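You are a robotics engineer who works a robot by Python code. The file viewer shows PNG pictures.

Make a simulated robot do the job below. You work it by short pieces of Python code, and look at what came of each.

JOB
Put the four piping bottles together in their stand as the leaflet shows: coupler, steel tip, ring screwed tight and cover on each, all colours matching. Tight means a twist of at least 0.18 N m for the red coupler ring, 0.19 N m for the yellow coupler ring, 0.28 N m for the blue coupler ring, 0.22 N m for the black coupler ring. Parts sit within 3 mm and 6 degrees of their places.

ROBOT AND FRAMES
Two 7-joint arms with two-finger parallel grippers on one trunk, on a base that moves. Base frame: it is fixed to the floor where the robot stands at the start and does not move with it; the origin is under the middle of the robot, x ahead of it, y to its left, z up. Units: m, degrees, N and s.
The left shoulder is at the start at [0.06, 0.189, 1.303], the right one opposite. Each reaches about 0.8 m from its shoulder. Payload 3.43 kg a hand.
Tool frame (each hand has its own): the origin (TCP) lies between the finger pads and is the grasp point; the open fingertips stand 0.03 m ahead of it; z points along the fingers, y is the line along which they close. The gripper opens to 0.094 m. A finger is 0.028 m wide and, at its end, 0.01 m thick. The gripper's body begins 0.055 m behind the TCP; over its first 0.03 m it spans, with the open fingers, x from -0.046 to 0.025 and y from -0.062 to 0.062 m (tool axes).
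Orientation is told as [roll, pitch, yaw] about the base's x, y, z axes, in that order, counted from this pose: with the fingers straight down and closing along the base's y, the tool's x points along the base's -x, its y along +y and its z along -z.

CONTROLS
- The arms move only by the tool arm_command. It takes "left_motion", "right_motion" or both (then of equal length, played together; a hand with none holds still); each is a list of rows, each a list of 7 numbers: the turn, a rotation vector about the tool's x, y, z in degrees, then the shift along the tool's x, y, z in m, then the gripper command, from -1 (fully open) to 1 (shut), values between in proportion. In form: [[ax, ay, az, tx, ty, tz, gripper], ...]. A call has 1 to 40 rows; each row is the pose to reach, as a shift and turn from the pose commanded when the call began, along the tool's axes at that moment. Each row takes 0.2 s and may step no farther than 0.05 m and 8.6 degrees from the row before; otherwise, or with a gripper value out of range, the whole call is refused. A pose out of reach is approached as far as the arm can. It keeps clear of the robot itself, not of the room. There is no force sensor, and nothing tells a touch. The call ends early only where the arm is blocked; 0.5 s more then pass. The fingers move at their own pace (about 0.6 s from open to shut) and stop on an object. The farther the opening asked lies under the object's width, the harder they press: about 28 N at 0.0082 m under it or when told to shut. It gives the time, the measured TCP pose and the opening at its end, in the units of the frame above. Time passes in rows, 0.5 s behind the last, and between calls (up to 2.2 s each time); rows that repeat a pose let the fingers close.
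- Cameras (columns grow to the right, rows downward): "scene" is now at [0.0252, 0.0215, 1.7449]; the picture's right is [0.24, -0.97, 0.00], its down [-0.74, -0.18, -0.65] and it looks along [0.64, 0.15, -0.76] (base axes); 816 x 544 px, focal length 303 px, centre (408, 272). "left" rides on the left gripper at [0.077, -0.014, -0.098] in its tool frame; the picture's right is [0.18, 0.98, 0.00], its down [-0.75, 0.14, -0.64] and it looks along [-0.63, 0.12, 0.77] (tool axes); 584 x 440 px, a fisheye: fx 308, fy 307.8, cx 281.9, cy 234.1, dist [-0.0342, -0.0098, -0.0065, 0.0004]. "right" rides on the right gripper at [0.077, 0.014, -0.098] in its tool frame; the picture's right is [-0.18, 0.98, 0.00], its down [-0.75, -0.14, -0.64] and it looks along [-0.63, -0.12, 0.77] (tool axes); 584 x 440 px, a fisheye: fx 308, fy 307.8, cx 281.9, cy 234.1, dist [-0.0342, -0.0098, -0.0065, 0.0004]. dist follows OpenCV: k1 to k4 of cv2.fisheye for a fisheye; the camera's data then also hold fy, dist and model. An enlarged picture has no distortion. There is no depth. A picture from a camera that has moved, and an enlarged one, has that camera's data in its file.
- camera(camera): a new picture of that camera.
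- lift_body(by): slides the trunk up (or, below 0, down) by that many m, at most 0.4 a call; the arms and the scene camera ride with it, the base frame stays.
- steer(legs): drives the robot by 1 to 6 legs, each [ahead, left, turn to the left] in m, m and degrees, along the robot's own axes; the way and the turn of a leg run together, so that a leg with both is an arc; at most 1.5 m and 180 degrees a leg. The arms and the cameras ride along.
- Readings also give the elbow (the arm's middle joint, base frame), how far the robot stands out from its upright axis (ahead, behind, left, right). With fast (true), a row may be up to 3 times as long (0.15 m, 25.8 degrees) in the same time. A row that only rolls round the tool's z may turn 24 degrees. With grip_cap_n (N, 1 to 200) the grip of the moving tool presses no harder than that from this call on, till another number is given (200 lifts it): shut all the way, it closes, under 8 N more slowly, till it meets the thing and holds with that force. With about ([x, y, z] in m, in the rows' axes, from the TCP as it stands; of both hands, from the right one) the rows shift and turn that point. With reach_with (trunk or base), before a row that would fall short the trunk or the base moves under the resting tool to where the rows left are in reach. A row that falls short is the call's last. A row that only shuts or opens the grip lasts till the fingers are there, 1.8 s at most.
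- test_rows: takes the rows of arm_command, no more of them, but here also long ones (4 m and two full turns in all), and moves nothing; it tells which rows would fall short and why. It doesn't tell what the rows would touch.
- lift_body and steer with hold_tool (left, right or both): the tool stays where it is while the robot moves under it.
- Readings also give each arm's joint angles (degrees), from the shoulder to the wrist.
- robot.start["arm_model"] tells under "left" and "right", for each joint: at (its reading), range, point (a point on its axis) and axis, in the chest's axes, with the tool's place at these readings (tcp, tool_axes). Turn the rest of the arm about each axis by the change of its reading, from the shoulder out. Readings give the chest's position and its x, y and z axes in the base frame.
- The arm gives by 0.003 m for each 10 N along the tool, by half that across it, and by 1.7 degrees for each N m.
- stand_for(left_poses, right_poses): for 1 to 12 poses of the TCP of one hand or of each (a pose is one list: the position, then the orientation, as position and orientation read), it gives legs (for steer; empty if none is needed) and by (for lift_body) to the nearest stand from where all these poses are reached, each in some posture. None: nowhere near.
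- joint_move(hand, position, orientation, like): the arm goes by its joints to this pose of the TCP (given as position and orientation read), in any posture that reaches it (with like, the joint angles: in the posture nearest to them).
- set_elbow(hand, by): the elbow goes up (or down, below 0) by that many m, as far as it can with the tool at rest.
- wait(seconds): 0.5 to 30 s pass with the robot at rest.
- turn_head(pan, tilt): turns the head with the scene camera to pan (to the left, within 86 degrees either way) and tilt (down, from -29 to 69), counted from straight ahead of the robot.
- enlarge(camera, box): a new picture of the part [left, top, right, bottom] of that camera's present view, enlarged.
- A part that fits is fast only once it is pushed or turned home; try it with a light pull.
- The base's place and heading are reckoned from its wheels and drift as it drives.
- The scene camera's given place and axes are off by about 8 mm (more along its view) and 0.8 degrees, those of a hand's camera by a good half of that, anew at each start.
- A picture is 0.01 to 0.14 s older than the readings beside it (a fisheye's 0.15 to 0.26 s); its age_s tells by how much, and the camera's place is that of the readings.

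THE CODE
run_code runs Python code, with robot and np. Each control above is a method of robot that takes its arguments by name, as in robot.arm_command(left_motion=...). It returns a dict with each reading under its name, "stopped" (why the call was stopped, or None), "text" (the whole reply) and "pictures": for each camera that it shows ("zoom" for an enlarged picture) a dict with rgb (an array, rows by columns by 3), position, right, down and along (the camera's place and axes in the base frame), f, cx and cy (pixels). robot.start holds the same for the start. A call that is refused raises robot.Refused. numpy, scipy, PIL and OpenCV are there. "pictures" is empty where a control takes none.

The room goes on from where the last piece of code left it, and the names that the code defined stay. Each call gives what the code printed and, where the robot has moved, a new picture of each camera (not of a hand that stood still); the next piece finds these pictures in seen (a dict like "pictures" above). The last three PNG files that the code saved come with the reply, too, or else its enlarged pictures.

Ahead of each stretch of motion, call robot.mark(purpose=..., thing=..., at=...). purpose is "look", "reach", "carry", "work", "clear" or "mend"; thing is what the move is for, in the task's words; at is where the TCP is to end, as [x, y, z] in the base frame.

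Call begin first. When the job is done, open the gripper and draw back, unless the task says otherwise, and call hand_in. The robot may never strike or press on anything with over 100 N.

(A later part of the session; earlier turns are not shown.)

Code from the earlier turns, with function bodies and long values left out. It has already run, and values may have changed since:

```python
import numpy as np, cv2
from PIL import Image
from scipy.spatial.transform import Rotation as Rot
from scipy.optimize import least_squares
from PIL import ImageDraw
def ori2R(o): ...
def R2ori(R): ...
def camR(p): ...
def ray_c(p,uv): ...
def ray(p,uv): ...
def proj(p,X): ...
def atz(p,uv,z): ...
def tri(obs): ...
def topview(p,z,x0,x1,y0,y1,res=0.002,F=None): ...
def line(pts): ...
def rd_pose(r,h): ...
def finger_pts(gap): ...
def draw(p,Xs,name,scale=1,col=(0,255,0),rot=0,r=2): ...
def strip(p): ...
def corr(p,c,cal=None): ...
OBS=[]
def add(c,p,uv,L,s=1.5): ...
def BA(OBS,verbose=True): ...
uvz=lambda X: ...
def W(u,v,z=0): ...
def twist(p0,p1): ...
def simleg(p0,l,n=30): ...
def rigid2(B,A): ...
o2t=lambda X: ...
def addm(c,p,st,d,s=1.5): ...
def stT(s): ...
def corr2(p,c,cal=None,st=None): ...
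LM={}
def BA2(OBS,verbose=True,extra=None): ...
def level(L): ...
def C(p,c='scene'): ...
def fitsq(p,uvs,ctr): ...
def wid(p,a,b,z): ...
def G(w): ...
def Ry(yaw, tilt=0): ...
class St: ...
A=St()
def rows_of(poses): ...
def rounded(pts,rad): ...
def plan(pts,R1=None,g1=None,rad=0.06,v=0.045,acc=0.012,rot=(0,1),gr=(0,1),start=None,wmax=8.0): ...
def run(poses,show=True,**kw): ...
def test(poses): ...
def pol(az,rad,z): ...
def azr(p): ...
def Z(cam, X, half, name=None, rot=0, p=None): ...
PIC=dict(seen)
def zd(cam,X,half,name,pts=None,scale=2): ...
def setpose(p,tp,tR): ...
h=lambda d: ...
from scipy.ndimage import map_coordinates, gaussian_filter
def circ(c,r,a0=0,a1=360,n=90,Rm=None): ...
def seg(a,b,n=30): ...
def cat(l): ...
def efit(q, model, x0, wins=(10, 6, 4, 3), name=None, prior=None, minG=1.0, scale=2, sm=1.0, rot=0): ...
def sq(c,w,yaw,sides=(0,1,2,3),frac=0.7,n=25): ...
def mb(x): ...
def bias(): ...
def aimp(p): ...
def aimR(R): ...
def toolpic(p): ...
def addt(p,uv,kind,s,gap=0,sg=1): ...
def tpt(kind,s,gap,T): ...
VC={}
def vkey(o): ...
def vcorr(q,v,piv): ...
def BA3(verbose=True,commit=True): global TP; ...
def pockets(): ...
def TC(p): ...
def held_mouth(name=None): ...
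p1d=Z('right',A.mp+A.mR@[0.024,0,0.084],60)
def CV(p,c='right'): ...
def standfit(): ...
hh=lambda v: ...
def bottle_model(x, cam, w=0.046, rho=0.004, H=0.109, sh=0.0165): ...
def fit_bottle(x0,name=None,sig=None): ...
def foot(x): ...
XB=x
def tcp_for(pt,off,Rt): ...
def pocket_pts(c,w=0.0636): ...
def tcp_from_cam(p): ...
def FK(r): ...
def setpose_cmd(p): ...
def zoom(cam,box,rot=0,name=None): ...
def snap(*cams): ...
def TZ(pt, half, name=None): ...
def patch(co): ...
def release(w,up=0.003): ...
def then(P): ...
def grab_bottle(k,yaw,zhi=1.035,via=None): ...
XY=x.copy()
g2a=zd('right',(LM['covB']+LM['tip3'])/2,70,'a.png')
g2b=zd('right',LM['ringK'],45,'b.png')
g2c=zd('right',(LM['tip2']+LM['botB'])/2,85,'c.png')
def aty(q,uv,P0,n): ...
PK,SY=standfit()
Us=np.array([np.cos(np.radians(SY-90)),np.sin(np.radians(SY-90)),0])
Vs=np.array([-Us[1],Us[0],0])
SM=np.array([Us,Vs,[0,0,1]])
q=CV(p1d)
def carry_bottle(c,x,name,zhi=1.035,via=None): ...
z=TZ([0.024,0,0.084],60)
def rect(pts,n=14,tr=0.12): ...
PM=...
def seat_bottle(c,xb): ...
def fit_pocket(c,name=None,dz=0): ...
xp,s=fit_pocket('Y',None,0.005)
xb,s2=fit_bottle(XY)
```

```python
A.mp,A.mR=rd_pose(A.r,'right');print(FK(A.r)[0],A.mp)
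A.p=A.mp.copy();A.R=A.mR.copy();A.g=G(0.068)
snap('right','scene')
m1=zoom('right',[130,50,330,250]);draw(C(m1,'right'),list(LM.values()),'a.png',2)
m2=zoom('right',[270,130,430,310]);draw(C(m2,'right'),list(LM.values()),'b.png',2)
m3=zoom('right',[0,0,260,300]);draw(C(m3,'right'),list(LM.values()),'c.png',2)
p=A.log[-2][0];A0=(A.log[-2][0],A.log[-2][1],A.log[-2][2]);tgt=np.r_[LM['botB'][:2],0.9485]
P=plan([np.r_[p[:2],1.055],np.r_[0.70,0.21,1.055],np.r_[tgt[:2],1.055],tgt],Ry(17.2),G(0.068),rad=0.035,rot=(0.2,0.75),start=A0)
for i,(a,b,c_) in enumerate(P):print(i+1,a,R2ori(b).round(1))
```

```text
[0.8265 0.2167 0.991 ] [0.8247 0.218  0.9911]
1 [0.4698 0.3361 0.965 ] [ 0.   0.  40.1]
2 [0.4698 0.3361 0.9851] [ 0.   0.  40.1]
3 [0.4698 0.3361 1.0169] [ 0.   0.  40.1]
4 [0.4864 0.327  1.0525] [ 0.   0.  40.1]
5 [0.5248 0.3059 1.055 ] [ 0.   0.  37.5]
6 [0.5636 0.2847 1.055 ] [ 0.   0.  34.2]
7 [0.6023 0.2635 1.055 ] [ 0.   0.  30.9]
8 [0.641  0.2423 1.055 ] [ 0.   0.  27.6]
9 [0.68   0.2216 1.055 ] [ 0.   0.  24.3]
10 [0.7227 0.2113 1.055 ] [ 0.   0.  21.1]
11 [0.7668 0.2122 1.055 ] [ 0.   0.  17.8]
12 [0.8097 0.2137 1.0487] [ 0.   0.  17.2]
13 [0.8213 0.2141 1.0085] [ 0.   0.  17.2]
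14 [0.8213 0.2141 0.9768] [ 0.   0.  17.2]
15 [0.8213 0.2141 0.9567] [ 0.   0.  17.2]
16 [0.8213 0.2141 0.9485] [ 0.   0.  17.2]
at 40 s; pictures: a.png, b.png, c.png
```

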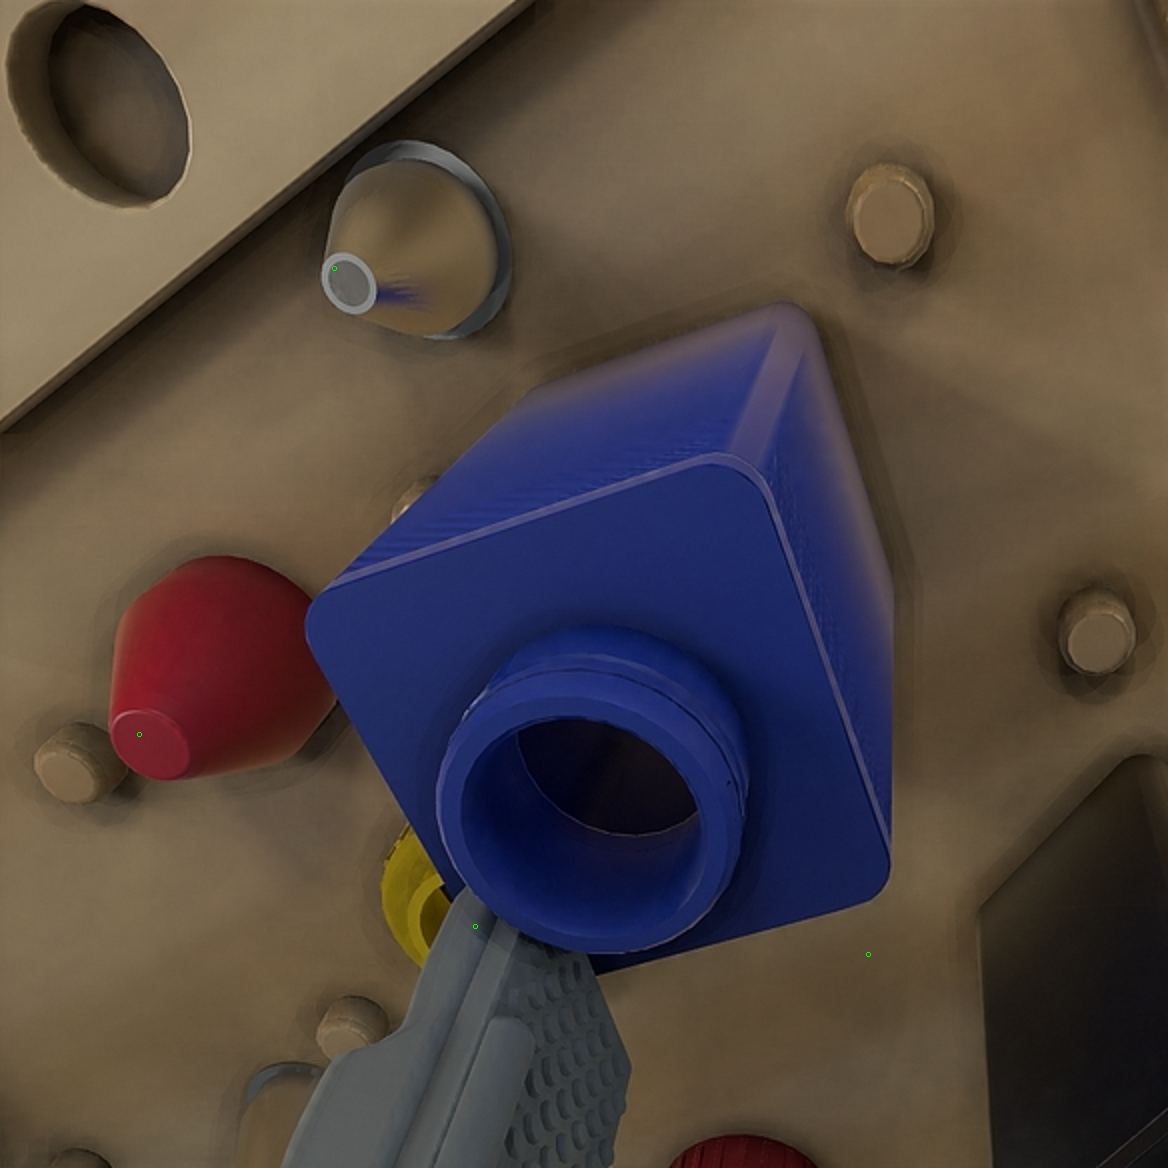

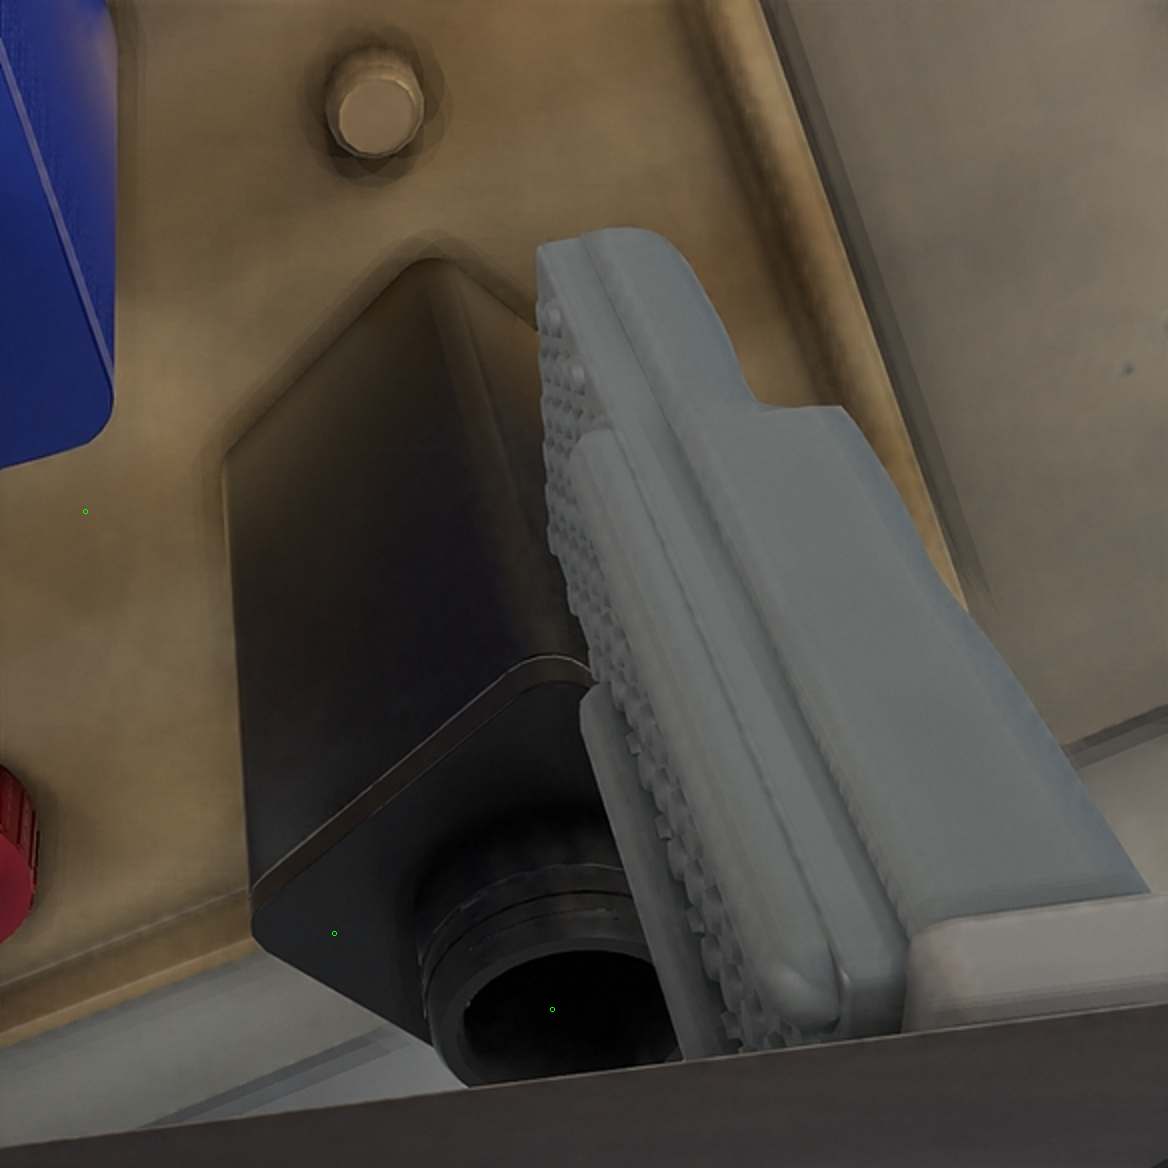

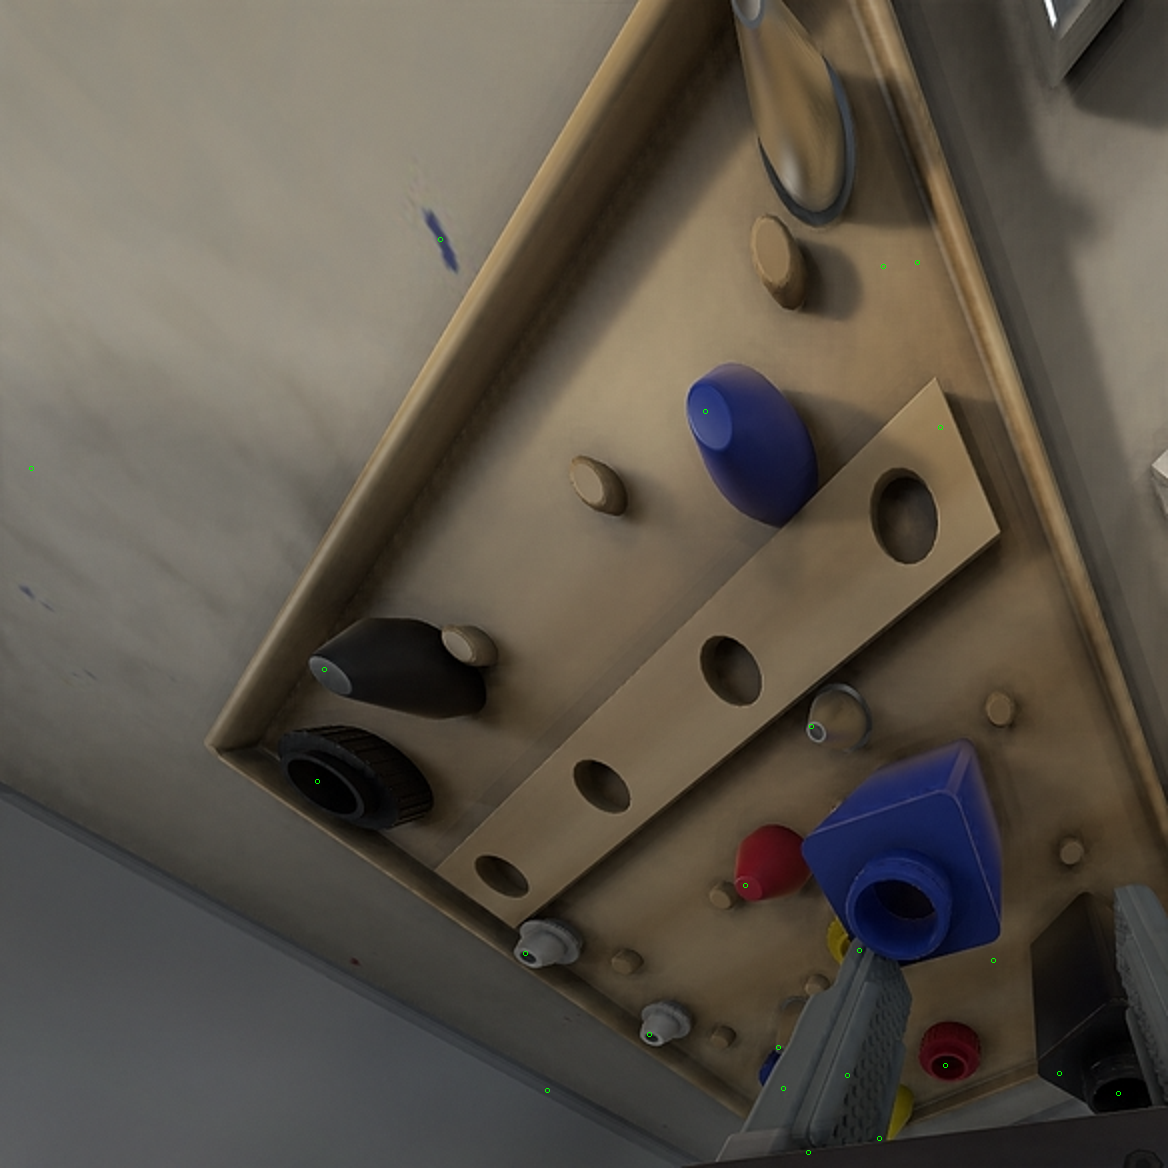

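```python
q=TC(m1)
def bm2(x,cam):
    Rm=Rot.from_rotvec([x[3],x[4],0]).as_matrix()@Rot.from_rotvec([0,0,x[5]]).as_matrix();o=np.array(x[:3]);w=0.0462;rho=0.004;H=0.109;sh=0.016
    c=Rm.T@(cam-o);l=[]
    l.append(seg([w/2,-0.016,H],[w/2,0.016,H],20));l.append(seg([w/2,-0.016,sh],[w/2,0.016,sh],20))
    l.append(seg([-0.016,w/2,sh],[0.016,w/2,sh],20));l.append(seg([-0.016,w/2,H],[0.016,w/2,H],20));l.append(seg([-0.005,-w/2,sh],[0.016,-w/2,sh],15));l.append(seg([-w/2,0.0,sh],[-w/2,0.016,sh],15))
    for cc,s in(((w/2-rho,-(w/2-rho)),-1),((-(w/2-rho),w/2-rho),1)):
        cc=np.array(cc);d=c[:2]-cc;D=np.linalg.norm(d);a=np.arctan2(d[1],d[0])+s*np.arccos(rho/D)
        pt=cc+rho*np.array([np.cos(a),np.sin(a)]);l.append(seg([*pt,sh+.003],[*pt,H-0.003],25))
    l.append(circ([0,0,0],0.0108,n=50))
    P,T=cat(l);return P@Rm.T+o,T@Rm.T
def f0(x):
    Rm=Rot.from_rotvec([x[3],x[4],0]).as_matrix()@Rot.from_rotvec([0,0,x[5]]).as_matrix();k=0.0219
    P=np.array([[0,0,0],[k,k,0.016],[k,-k,0.016],[-k,k,0.016],[k,k,0.109]])@Rm.T+x[:3]
    return (proj(q,P)-np.array([hh(u) for u in[(581,822),(746,470),(310,612),(887,890),(797,306)]])).ravel()
s=least_squares(f0,[0.015,-0.025,0.017,0,0,0]);print(s.x,np.abs(s.fun).max())
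x,sc_=efit(q,lambda x:bm2(x,q['position']),s.x,wins=(6,4,3,2),name='a.png');print(x[:3]*1000,np.degrees(x[3:]),sc_)
Rm=Rot.from_rotvec([x[3],x[4],0]).as_matrix()@Rot.from_rotvec([0,0,x[5]]).as_matrix()
ftb=x[:3]+Rm@[0,0,0.109];print('foot tool',ftb*1000,'world',A.p+A.R@ftb,'mouth world',A.p+A.R@x[:3],'was',LM['botB'])
print('corners z',[(A.p+A.R@(x[:3]+Rm@[a*.023,b*.023,0.109]))[2].round(4) for a in(1,-1) for b in(1,-1)])
print('shoulder corners',[(x[:3]+Rm@[a*.023,b*.023,0.016])*1000 for a in(1,-1) for b in(1,-1)])
XBm=x.copy()
m4=zoom('right',[165,160,245,240],0,'b.png')
m5=zoom('scene',[400,235,460,295],0,'c.png')
```

```text
[ 0.0221 -0.0252  0.0188  0.0075 -0.0317 -0.0907] 3.1101406700325924
[ 22.6772 -25.0344  17.3443] [ 0.2829 -1.9523 -5.8272] 0.861904761904762
foot tool [ 18.9638 -25.5725 126.2797] world [0.8129 0.1864 0.8653] mouth world [0.8104 0.1871 0.9743] was [0.8213 0.2141 0.9733]
corners z [np.float64(0.8645), np.float64(0.8653), np.float64(0.8654), np.float64(0.8661)]
shoulder corners [array([47.332 , -4.5697, 34.2953]), array([ 42.6683, -50.3311,  33.9102]), array([ 1.5959,  0.1044, 32.7593]), array([ -3.0678, -45.657 ,  32.3743])]
at 40 s; pictures: a.png, b.png, c.png
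```

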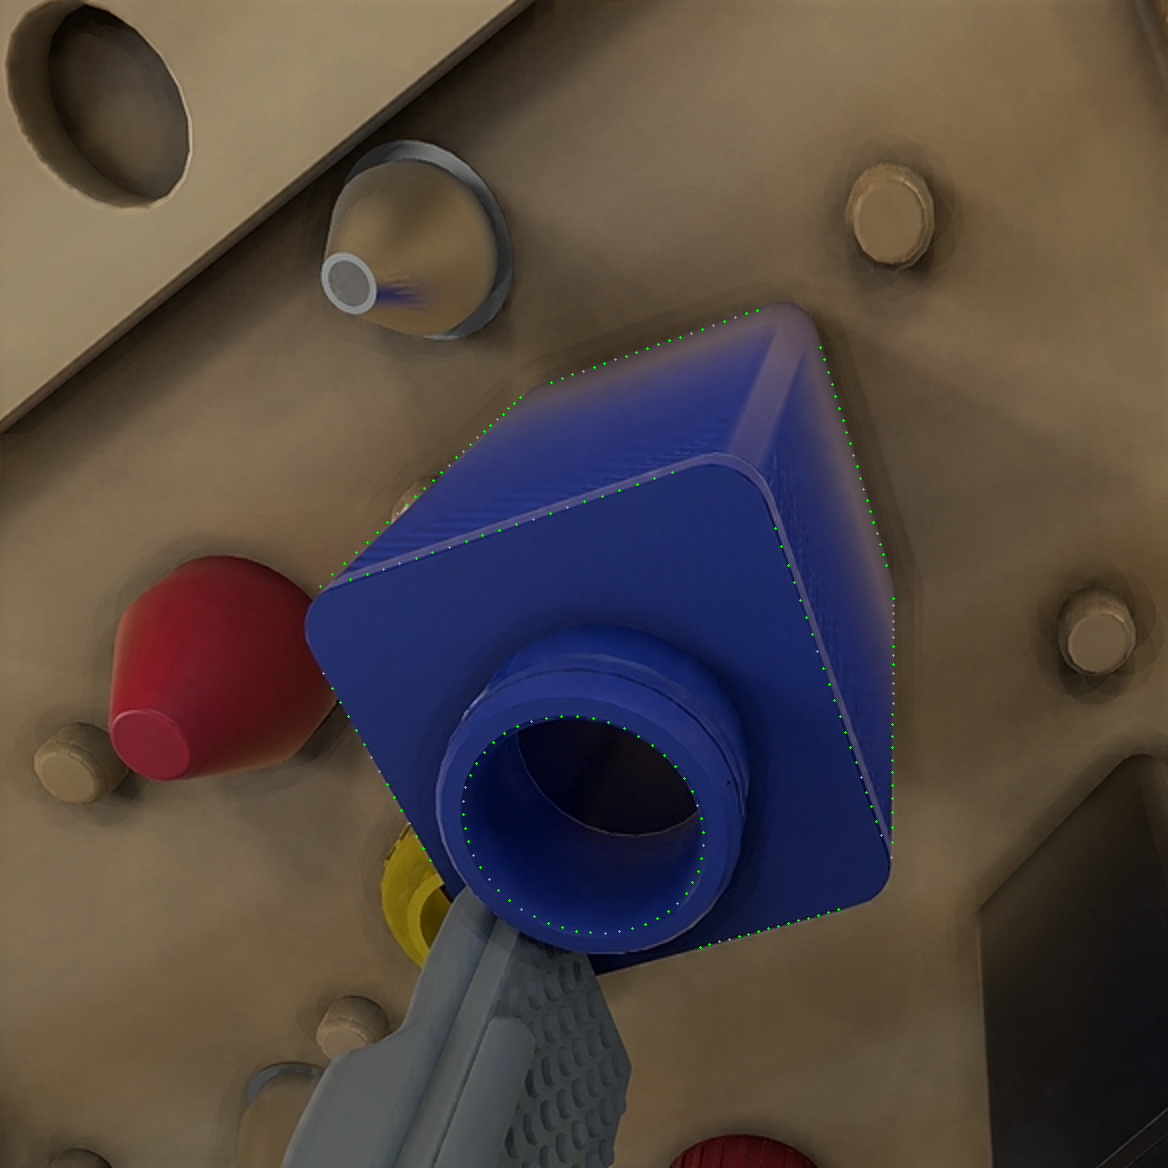

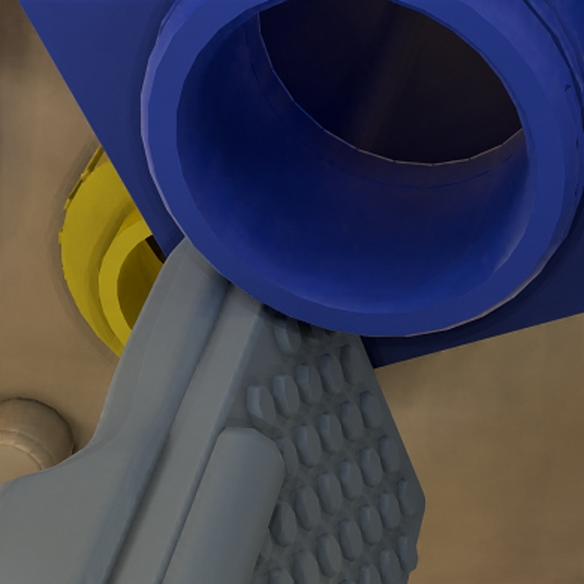

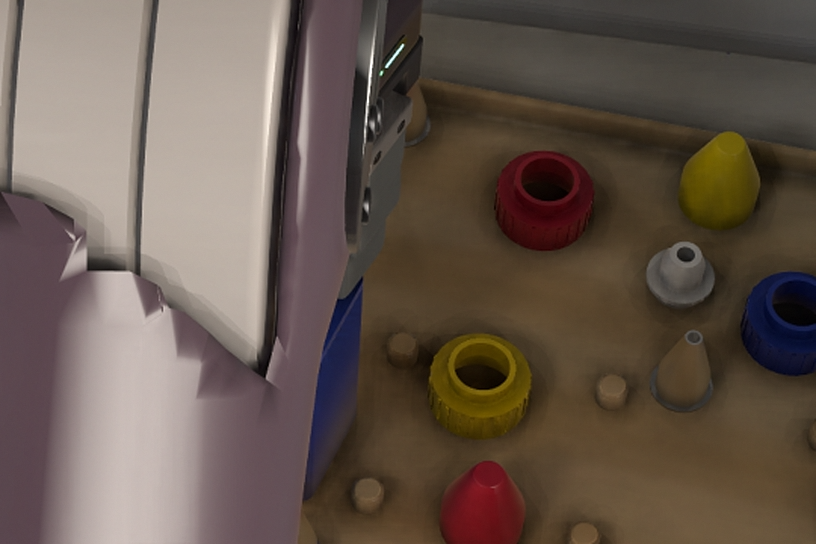

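```python
RAD={'cp':[0.0062,0.0035],'ti':[0.0031],'co':[0.0049],'ri':[0.0125,0.0103],'bo':[0.0108]}
def fit_top(k,name=None,c0=None,free=False,search=0.003):
    c0=LM[k] if c0 is None else c0
    q0=C(PIC['right'],'right');uv=proj(q0,c0)[0];d=np.linalg.norm(c0-q0['position'])
    half=max(28,308*(RAD[k[:2]][0]+0.008)/d)
    z=zoom('right',[int(round(x)) for x in(max(0,uv[0]-half),max(0,uv[1]-half),min(584,uv[0]+half),min(440,uv[1]+half))]);q=C(z,'right')
    rs=RAD[k[:2]]
    im=gaussian_filter(q['rgb'].astype(float),(1.5,1.5,0));gx=np.gradient(im,axis=1);gy=np.gradient(im,axis=0)
    def score(c):
        P,T=cat([circ(c,r_,n=48) for r_ in rs]);u=proj(q,P);t=proj(q,P+T*1e-4)-u;t/=np.linalg.norm(t,axis=1)[:,None]
        i=np.clip(np.round(u[:,1]).astype(int),0,583);j=np.clip(np.round(u[:,0]).astype(int),0,583)
        return np.sqrt(np.linalg.norm(-t[:,1:2]*gx[i,j]+t[:,0:1]*gy[i,j],axis=1)).mean()
    g=np.arange(-search,search+1e-9,0.00025)
    cb=max((c0+[a,b,0] for a in g for b in g),key=score)
    m=lambda x:cat([circ([x[0],x[1],c0[2]],r_*x[2],n=48) for r_ in rs])
    x,s=efit(q,m,[cb[0],cb[1],1.0],wins=(5,3,2),name=name,prior=lambda x:[(x[2]-1)/0.02],minG=0.6)
    c=np.r_[x[:2],c0[2]]
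    return c,x[2],s,z,proj(q,c)[0],q
def sheet(items,name,n=3,px=380):
    ims=[]
    for q,P in items:
        I=Image.fromarray(q['rgb']);d=ImageDraw.Draw(I)
        for u in proj(q,P): d.ellipse([u[0]-1,u[1]-1,u[0]+1,u[1]+1],fill=(0,255,0))
        ims.append(I.resize((px,px),Image.LANCZOS))
    S_=Image.new('RGB',(px*min(n,len(ims)),px*((len(ims)+n-1)//n)))
    for i,I in enumerate(ims): S_.paste(I,(px*(i%n),px*(i//n)))
    S_.save(name)
def survey(keys,name='a.png',search=0.003):
    out={};items=[]
    for k in keys:
        c,sc_,s,z,uv,q=fit_top(k,search=search);out[k]=(c,sc_,s,z,uv);print(k,((c-LM[k])*1000)[:2].round(2),'scale',round(sc_,3),'q',round(s,2))
        items.append((q,cat([circ(c,r_*sc_,n=16) for r_ in RAD[k[:2]]])[0]))
    sheet(items,name);return out
sv=survey(['tip2','covR','covK','cp4','cp3','ringR','ringK','botK'],search=0.005)
```

```text
tip2 [1.47 1.46] scale 1.037 q 1.0
covR [1.51 0.96] scale 1.079 q 0.88
covK [1.7  0.56] scale 1.065 q 0.96
cp4 [2.46 0.27] scale 0.98 q 0.99
cp3 [2.31 0.52] scale 0.978 q 0.98
ringR [1.5 1.6] scale 1.005 q 0.97
ringK [2.24 0.4 ] scale 1.008 q 0.99
botK [2.05 2.43] scale 1.003 q 0.54
at 40 s; pictures: a.png
```

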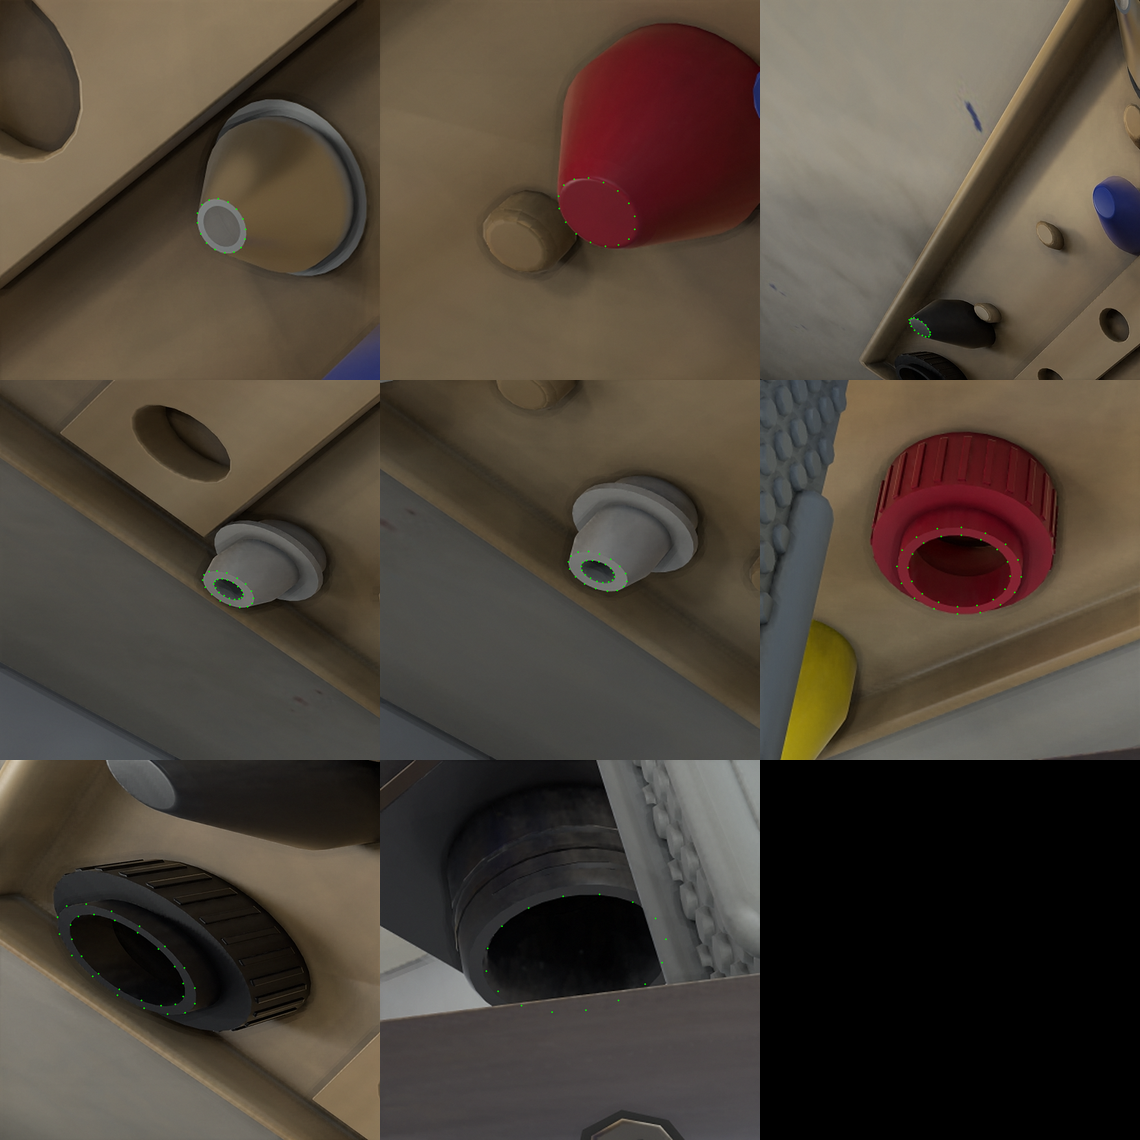

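```python
RAD['co']=[0.0052];RAD['ti']=[0.0032];RAD['cp']=[0.0061,0.0034]
def pnp(sv,sp=0.002,sr=0.15,skip=()):
    def f(x):
        p=A.p+x[:3];R_=Rot.from_rotvec(x[3:]).as_matrix()@A.mR;r=[]
        for k,(c,sc_,s,z,uv) in sv.items():
            if s<0.7 or k in skip: continue
            q=corr(setpose(strip(z),p,R_),'right');r.append((proj(q,LM[k])[0]-uv)/q['f']*np.linalg.norm(LM[k]-q['position'])/0.0003)
        return np.r_[np.ravel(r),x[:3]/sp,x[3:]/np.radians(sr)]
    s=least_squares(f,np.zeros(6),loss='soft_l1',x_scale=1e-3);print('pnp',s.x[:3]*1000,np.degrees(s.x[3:]),np.abs(s.fun).max());return s.x
dx=pnp(sv)
A.p=A.p+dx[:3];A.R=Rot.from_rotvec(dx[3:]).as_matrix()@A.mR
def addsv(sv,p=None,R_=None,qmin=0.8):
    for k,(c,sc_,s,z,uv) in sv.items():
        if s>=qmin:
            q=strip(z);q['st']=2
            if p is not None: setpose(q,p.copy(),R_.copy())
            OBS.append(('right',q,np.array(uv),k,max(0.8,0.00015*q['f']/np.linalg.norm(c-q['position']))))
addsv(sv,A.p,A.R)
cB=A.p+A.R@(XBm[:3]+ftb)/2;cB=A.p+A.R@((XBm[:3]+ftb)/2);print(cB,R2ori(A.R))
OBS[:]=[o for o in OBS if not(isinstance(o[3],str) and o[3]=='botB')]
LM['botB']=np.r_[cB[:2],0.9733];yB=R2ori(A.R)[2]+5.83
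robot.mark(purpose='mend',thing='blue bottle (come over it anew)',at=[float(cB[0]),float(cB[1]),1.015])
P=plan([A.p+[0,0,0.03],np.r_[cB[:2],1.018]],Ry(yB),G(0.072),rad=0.008,v=0.012,acc=0.005,rot=(0.45,1),gr=(0.45,1))
r=run(P);snap()
sv=survey(['botB','tip2','covR','covK','cp4','cp3','ringR','botK'],search=0.004)
```

```text
pnp [-1.0428 -1.3532 -0.1887] [ 0.0933  0.1146 -0.1163] 1.8011667587253093
[0.8104 0.1855 0.9196] [-0.3768  0.8816 17.2856]
t 43.2 cmd [0.8104 0.1855 1.018 ] err mm [-0.2855 -1.9225  0.3   ] rot [ 0.26 -0.1   0.28] gap 0.0719 J [76.8, 40.4, 23.4, 98.2, 0.4, 17.6, 16.6] stop None
botB [0.89 0.48] scale 1.008 q 0.9
tip2 [-0.11  1.52] scale 1.002 q 1.0
covR [-0.09  1.26] scale 1.042 q 0.92
covK [0.43 0.85] scale 0.998 q 0.92
cp4 [0.88 1.1 ] scale 0.998 q 0.98
cp3 [0.59 1.4 ] scale 0.997 q 0.98
ringR [-0.51  1.84] scale 1.002 q 1.0
botK [2.26 1.13] scale 1.0 q 0.46
at 43 s; pictures: scene, right, a.png
```

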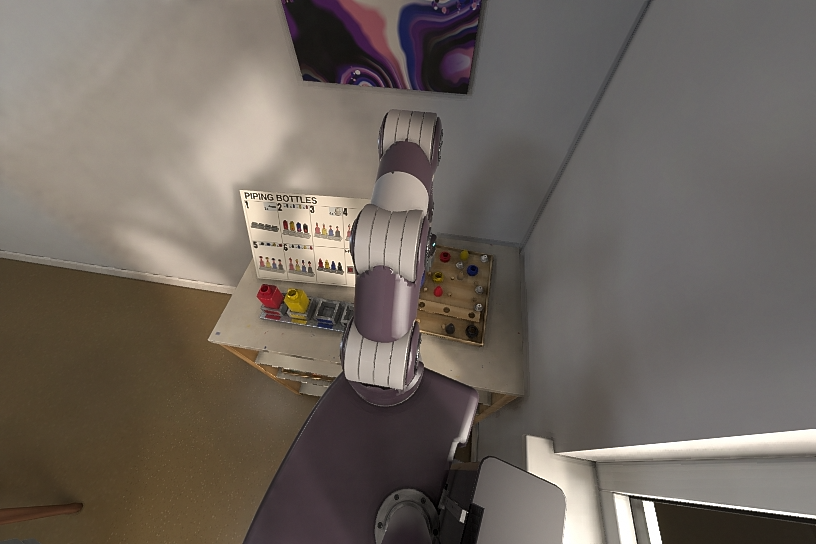

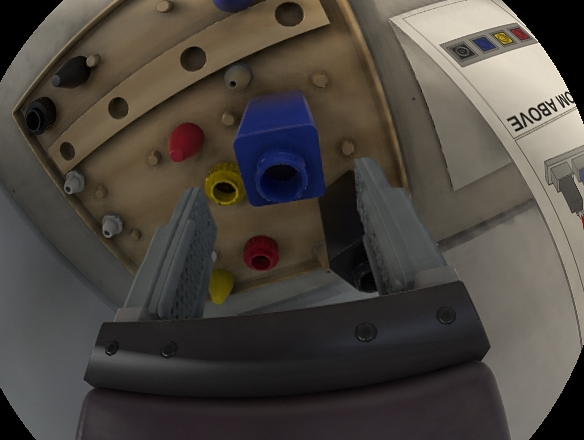

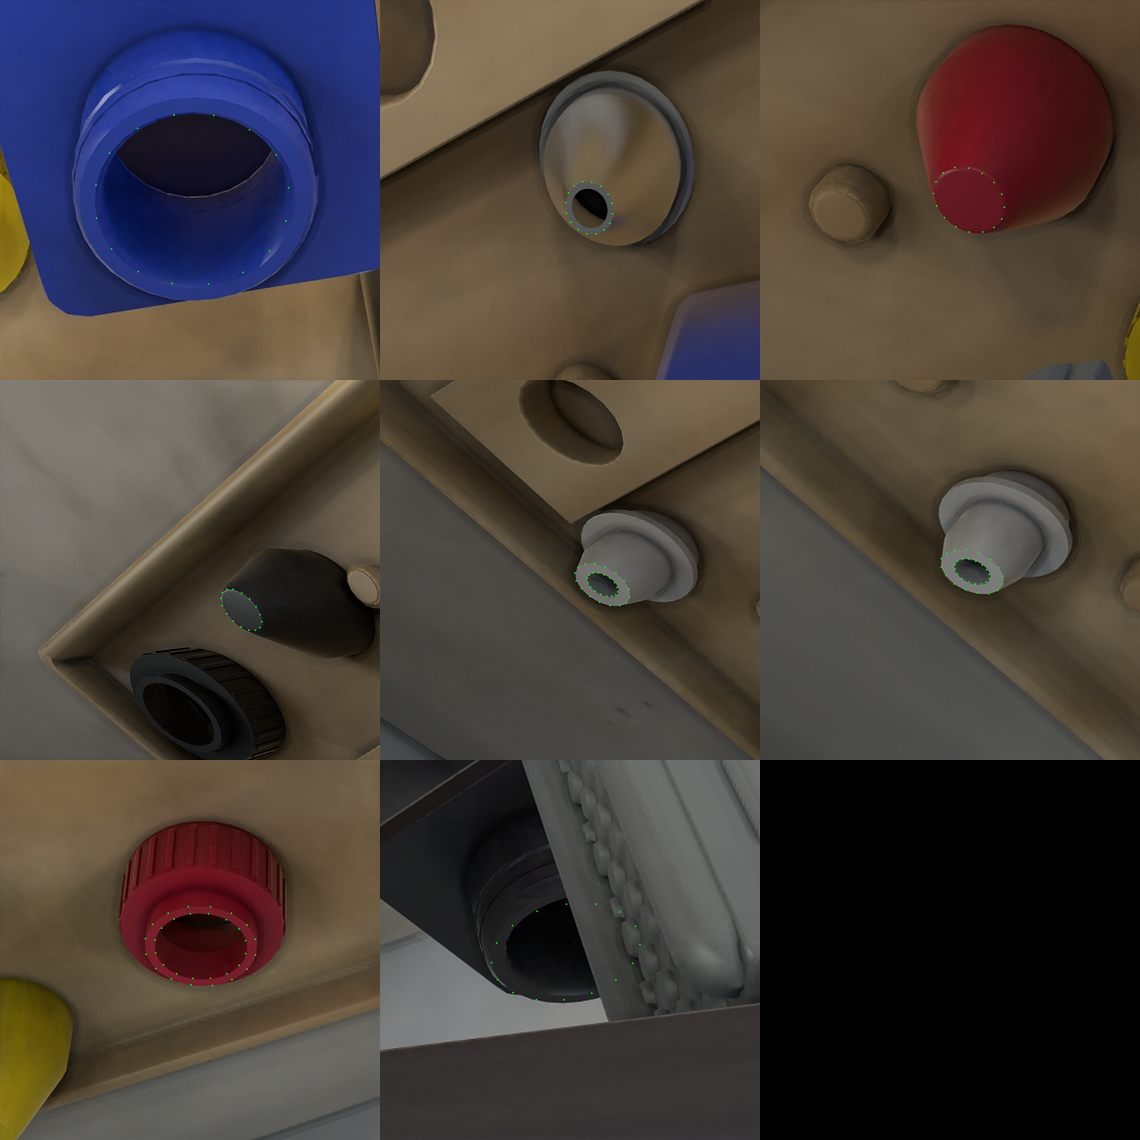

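```python
del sv['botB'];addsv(sv)
sv2=survey(['ringY','covY','covB','ringK'],'b.png',search=0.004);addsv(sv2)
tgt=np.r_[LM['botB'][:2]+[0.0007,0.0],0.9485]
robot.mark(purpose='reach',thing='blue bottle',at=tgt.tolist())
P=plan([tgt],v=0.016,acc=0.006);P+=[(P[-1][0],P[-1][1],1.0)]
run(P);snap()
XBl,s=fit_bottle(XB*[0,0,1,0,0,1,1,1,1,1],'a.png');print(XBl*1000,s,foot(XBl)*1000)
```

```text
ringY [-0.77  1.2 ] scale 1.004 q 0.99
covY [-1.32  1.69] scale 1.075 q 0.81
covB [-0.25  0.8 ] scale 0.994 q 0.48
ringK [0.95 1.  ] scale 1.004 q 0.98
t 45.9 cmd [0.8111 0.1855 0.9485] err mm [-0.3855 -0.0225 -0.4   ] rot [ 0.04 -0.09  0.18] gap 0.0498 J [76.8, 51.5, 25.6, 90.6, -0.3, 12.2, 17.3] stop None
[ -1.5679  -0.4738 -25.4216 -13.2016   4.897   46.018    3.9179 109.0139  20.0659  12.8612] 0.75 [-1.0341  0.9653 83.5815]
at 46 s; pictures: scene, right, b.png, a.png
```

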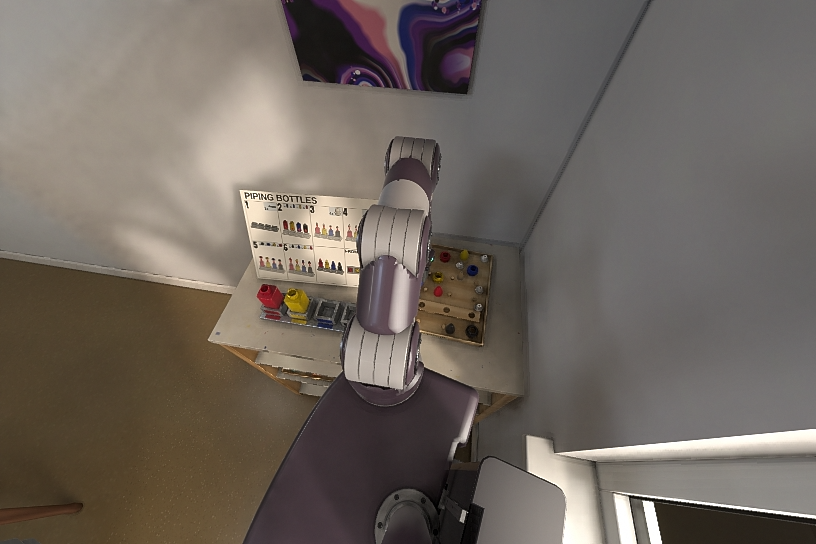

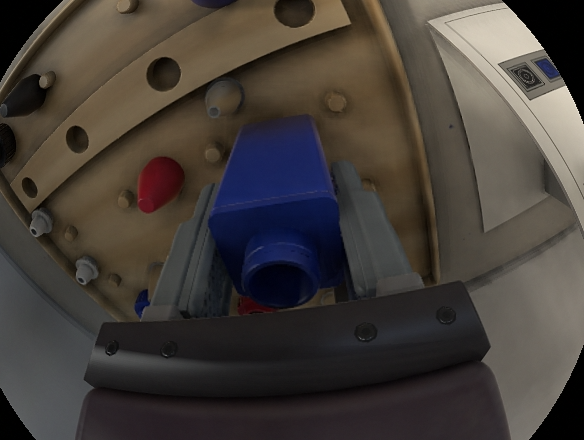

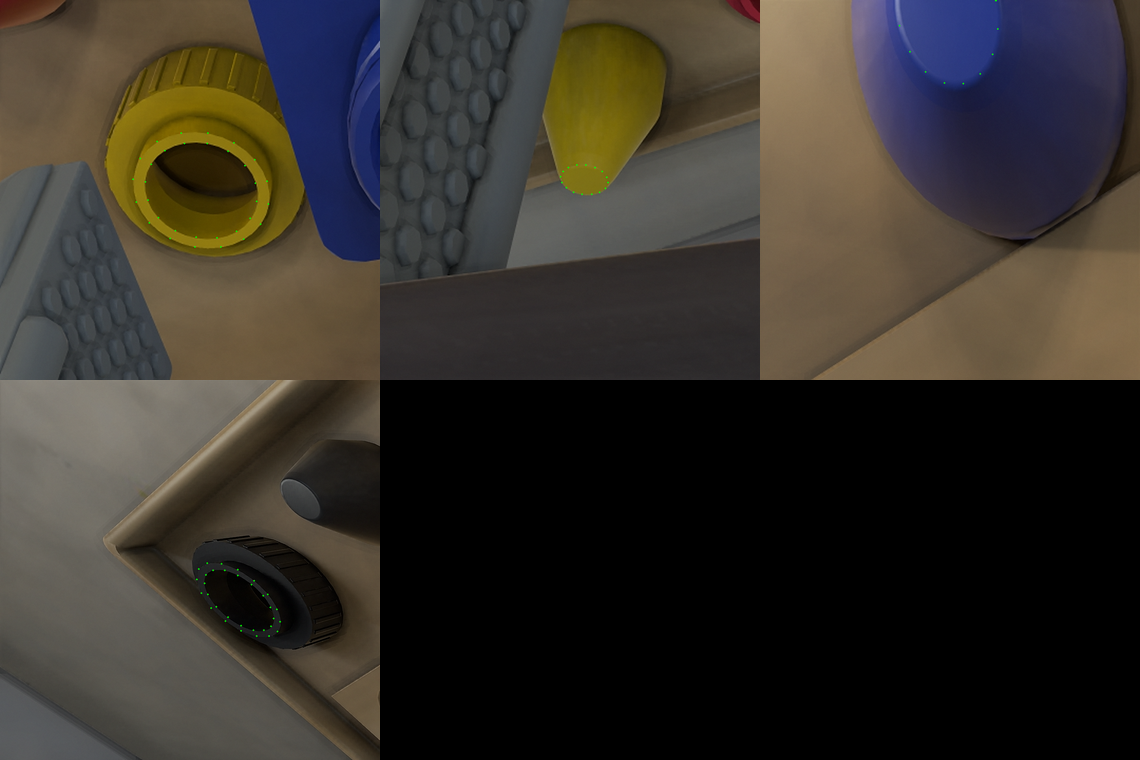

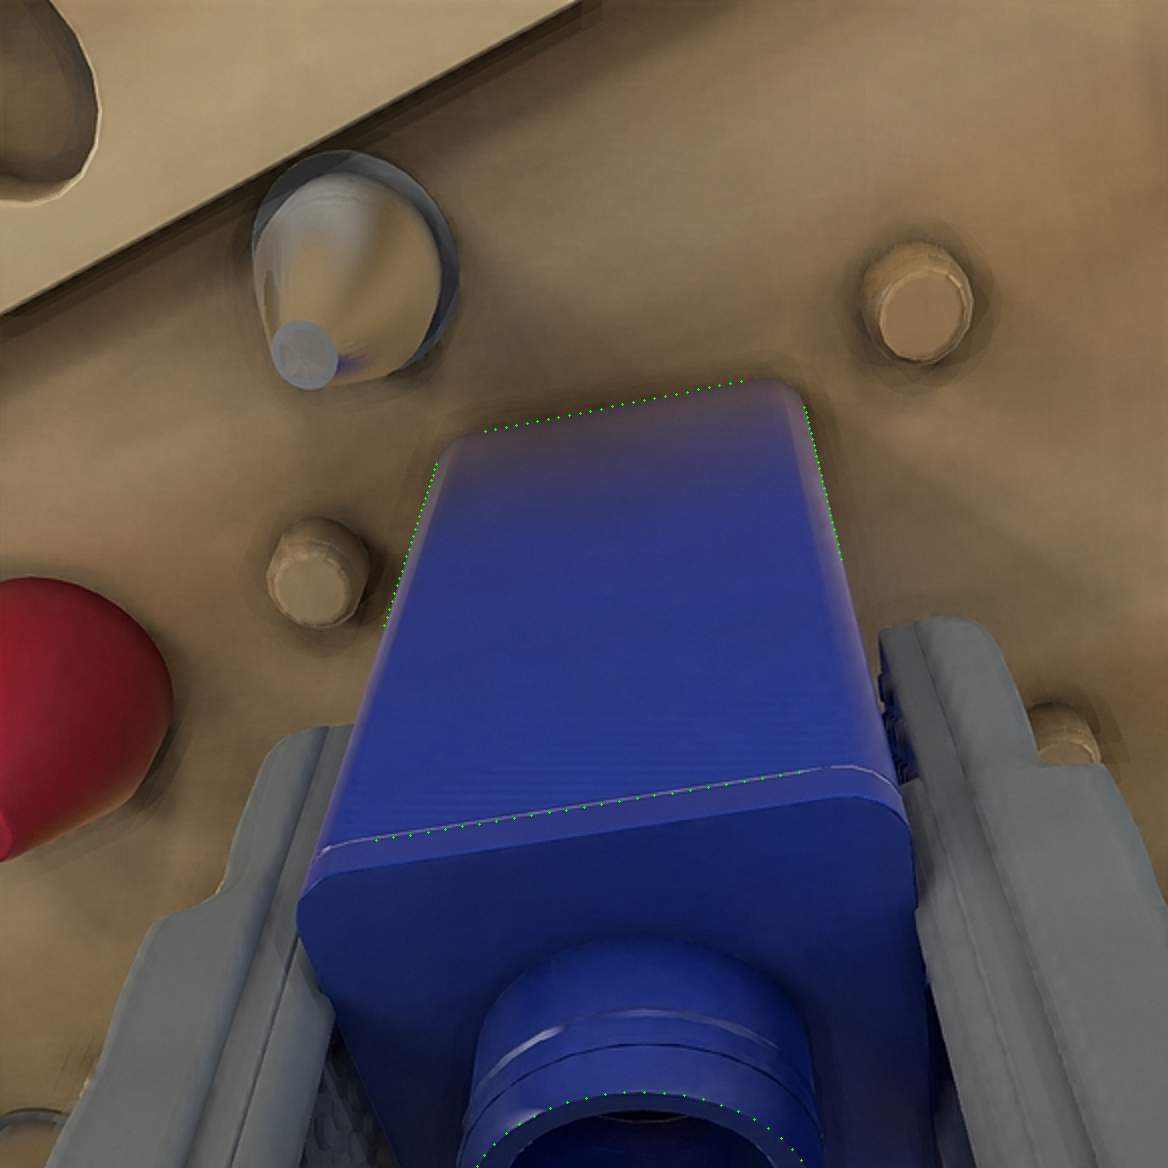

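```python
def plan(pts,R1=None,g1=None,rad=0.06,v=0.04,acc=0.008,dec=None,rot=(0,1),gr=(0,1),start=None,wmax=8.0):
    p0,R0_,g0=start or (A.p,A.R,A.g);dec=dec or min(acc,0.005)
    R1=R0_ if R1 is None else R1;g1=g0 if g1 is None else g1
    c=rounded([p0]+list(pts),rad);s=np.r_[0,np.cumsum(np.linalg.norm(np.diff(c,axis=0),axis=1))];Ltot=max(s[-1],1e-9)
    rv=Rot.from_matrix(R0_.T@R1).as_rotvec();an=np.degrees(np.linalg.norm(rv))
    for n in range(1,200):
        k=np.arange(n);st=np.minimum(np.minimum((k+0.7)*acc,(n-k-0.3)*dec),v)
        if st.sum()<Ltot: continue
        fr=np.cumsum(st)/st.sum();w=np.clip((fr-rot[0])/(rot[1]-rot[0]),0,1)
        if np.max(np.diff(np.r_[0,w]))*an<=wmax: break
    gw=np.clip((fr-gr[0])/(gr[1]-gr[0]),0,1)
    return [(np.array([np.interp(f*Ltot,s,c[:,j]) for j in range(3)]),R0_@Rot.from_rotvec(rv*x).as_matrix(),g0+(g1-g0)*y) for f,x,y in zip(fr,w,gw)]
sv=survey(['tip2','covR','cp4','cp3','covK'],'b.png',search=0.004);addsv(sv)
def carry_bottle(c,x,name,zhi=1.035,via=None):
    ft=foot(x);t1=tcp_for(PK[c]+[0,0,0.008],ft,Ry(SY))
    robot.mark(purpose='carry',thing=name+' bottle into its pocket in the stand',at=[float(t1[0]),float(t1[1]),float(t1[2]-0.04)])
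    P=plan([np.r_[A.p[:2],zhi]]+(via or[])+[np.r_[t1[:2],zhi],t1],Ry(SY),rad=0.025,rot=(0.25,0.8))
    t=test(P)
    if 'every row' not in t: print(t);return
    run(P);snap()
carry_bottle('B',XBl,'blue')
xp,s=fit_pocket('B','a.png');XBl,s2=fit_bottle(np.r_[XBl[:8],0.016,0.0108],'c.png');print(XBl*1000,s2,'offset',(xp[:3]-foot(XBl))*1000)
```

```text
tip2 [0.88 1.56] scale 1.005 q 0.98
covR [0.84 1.31] scale 1.018 q 0.73
cp4 [1.45 0.72] scale 0.995 q 1.0
cp3 [1.22 0.93] scale 0.996 q 1.0
covK [0.84 0.99] scale 1.004 q 0.94
t 49.6 cmd [0.5247 0.2706 0.9978] err mm [-0.8932 -1.4213 -0.6845] rot [0.15 0.13 0.37] gap 0.0498 J [27.8, 37.2, 30.3, 104.4, 1.1, 7.9, 47.8] stop None
pocket in tool [-2.6426  1.3444 92.0219] vs model [-1.6085  0.3791  0.4404] [-0.0012  0.0039  0.1965] 0.9897959183673469
[ -1.9314  -0.5297 -24.8266 -14.2338   8.2656  45.95     3.7137 108.8334  16.3618  10.9502] 0.73125 offset [-1.6107  0.325   8.0299]
at 50 s; pictures: scene, right, b.png, a.png, c.png
```

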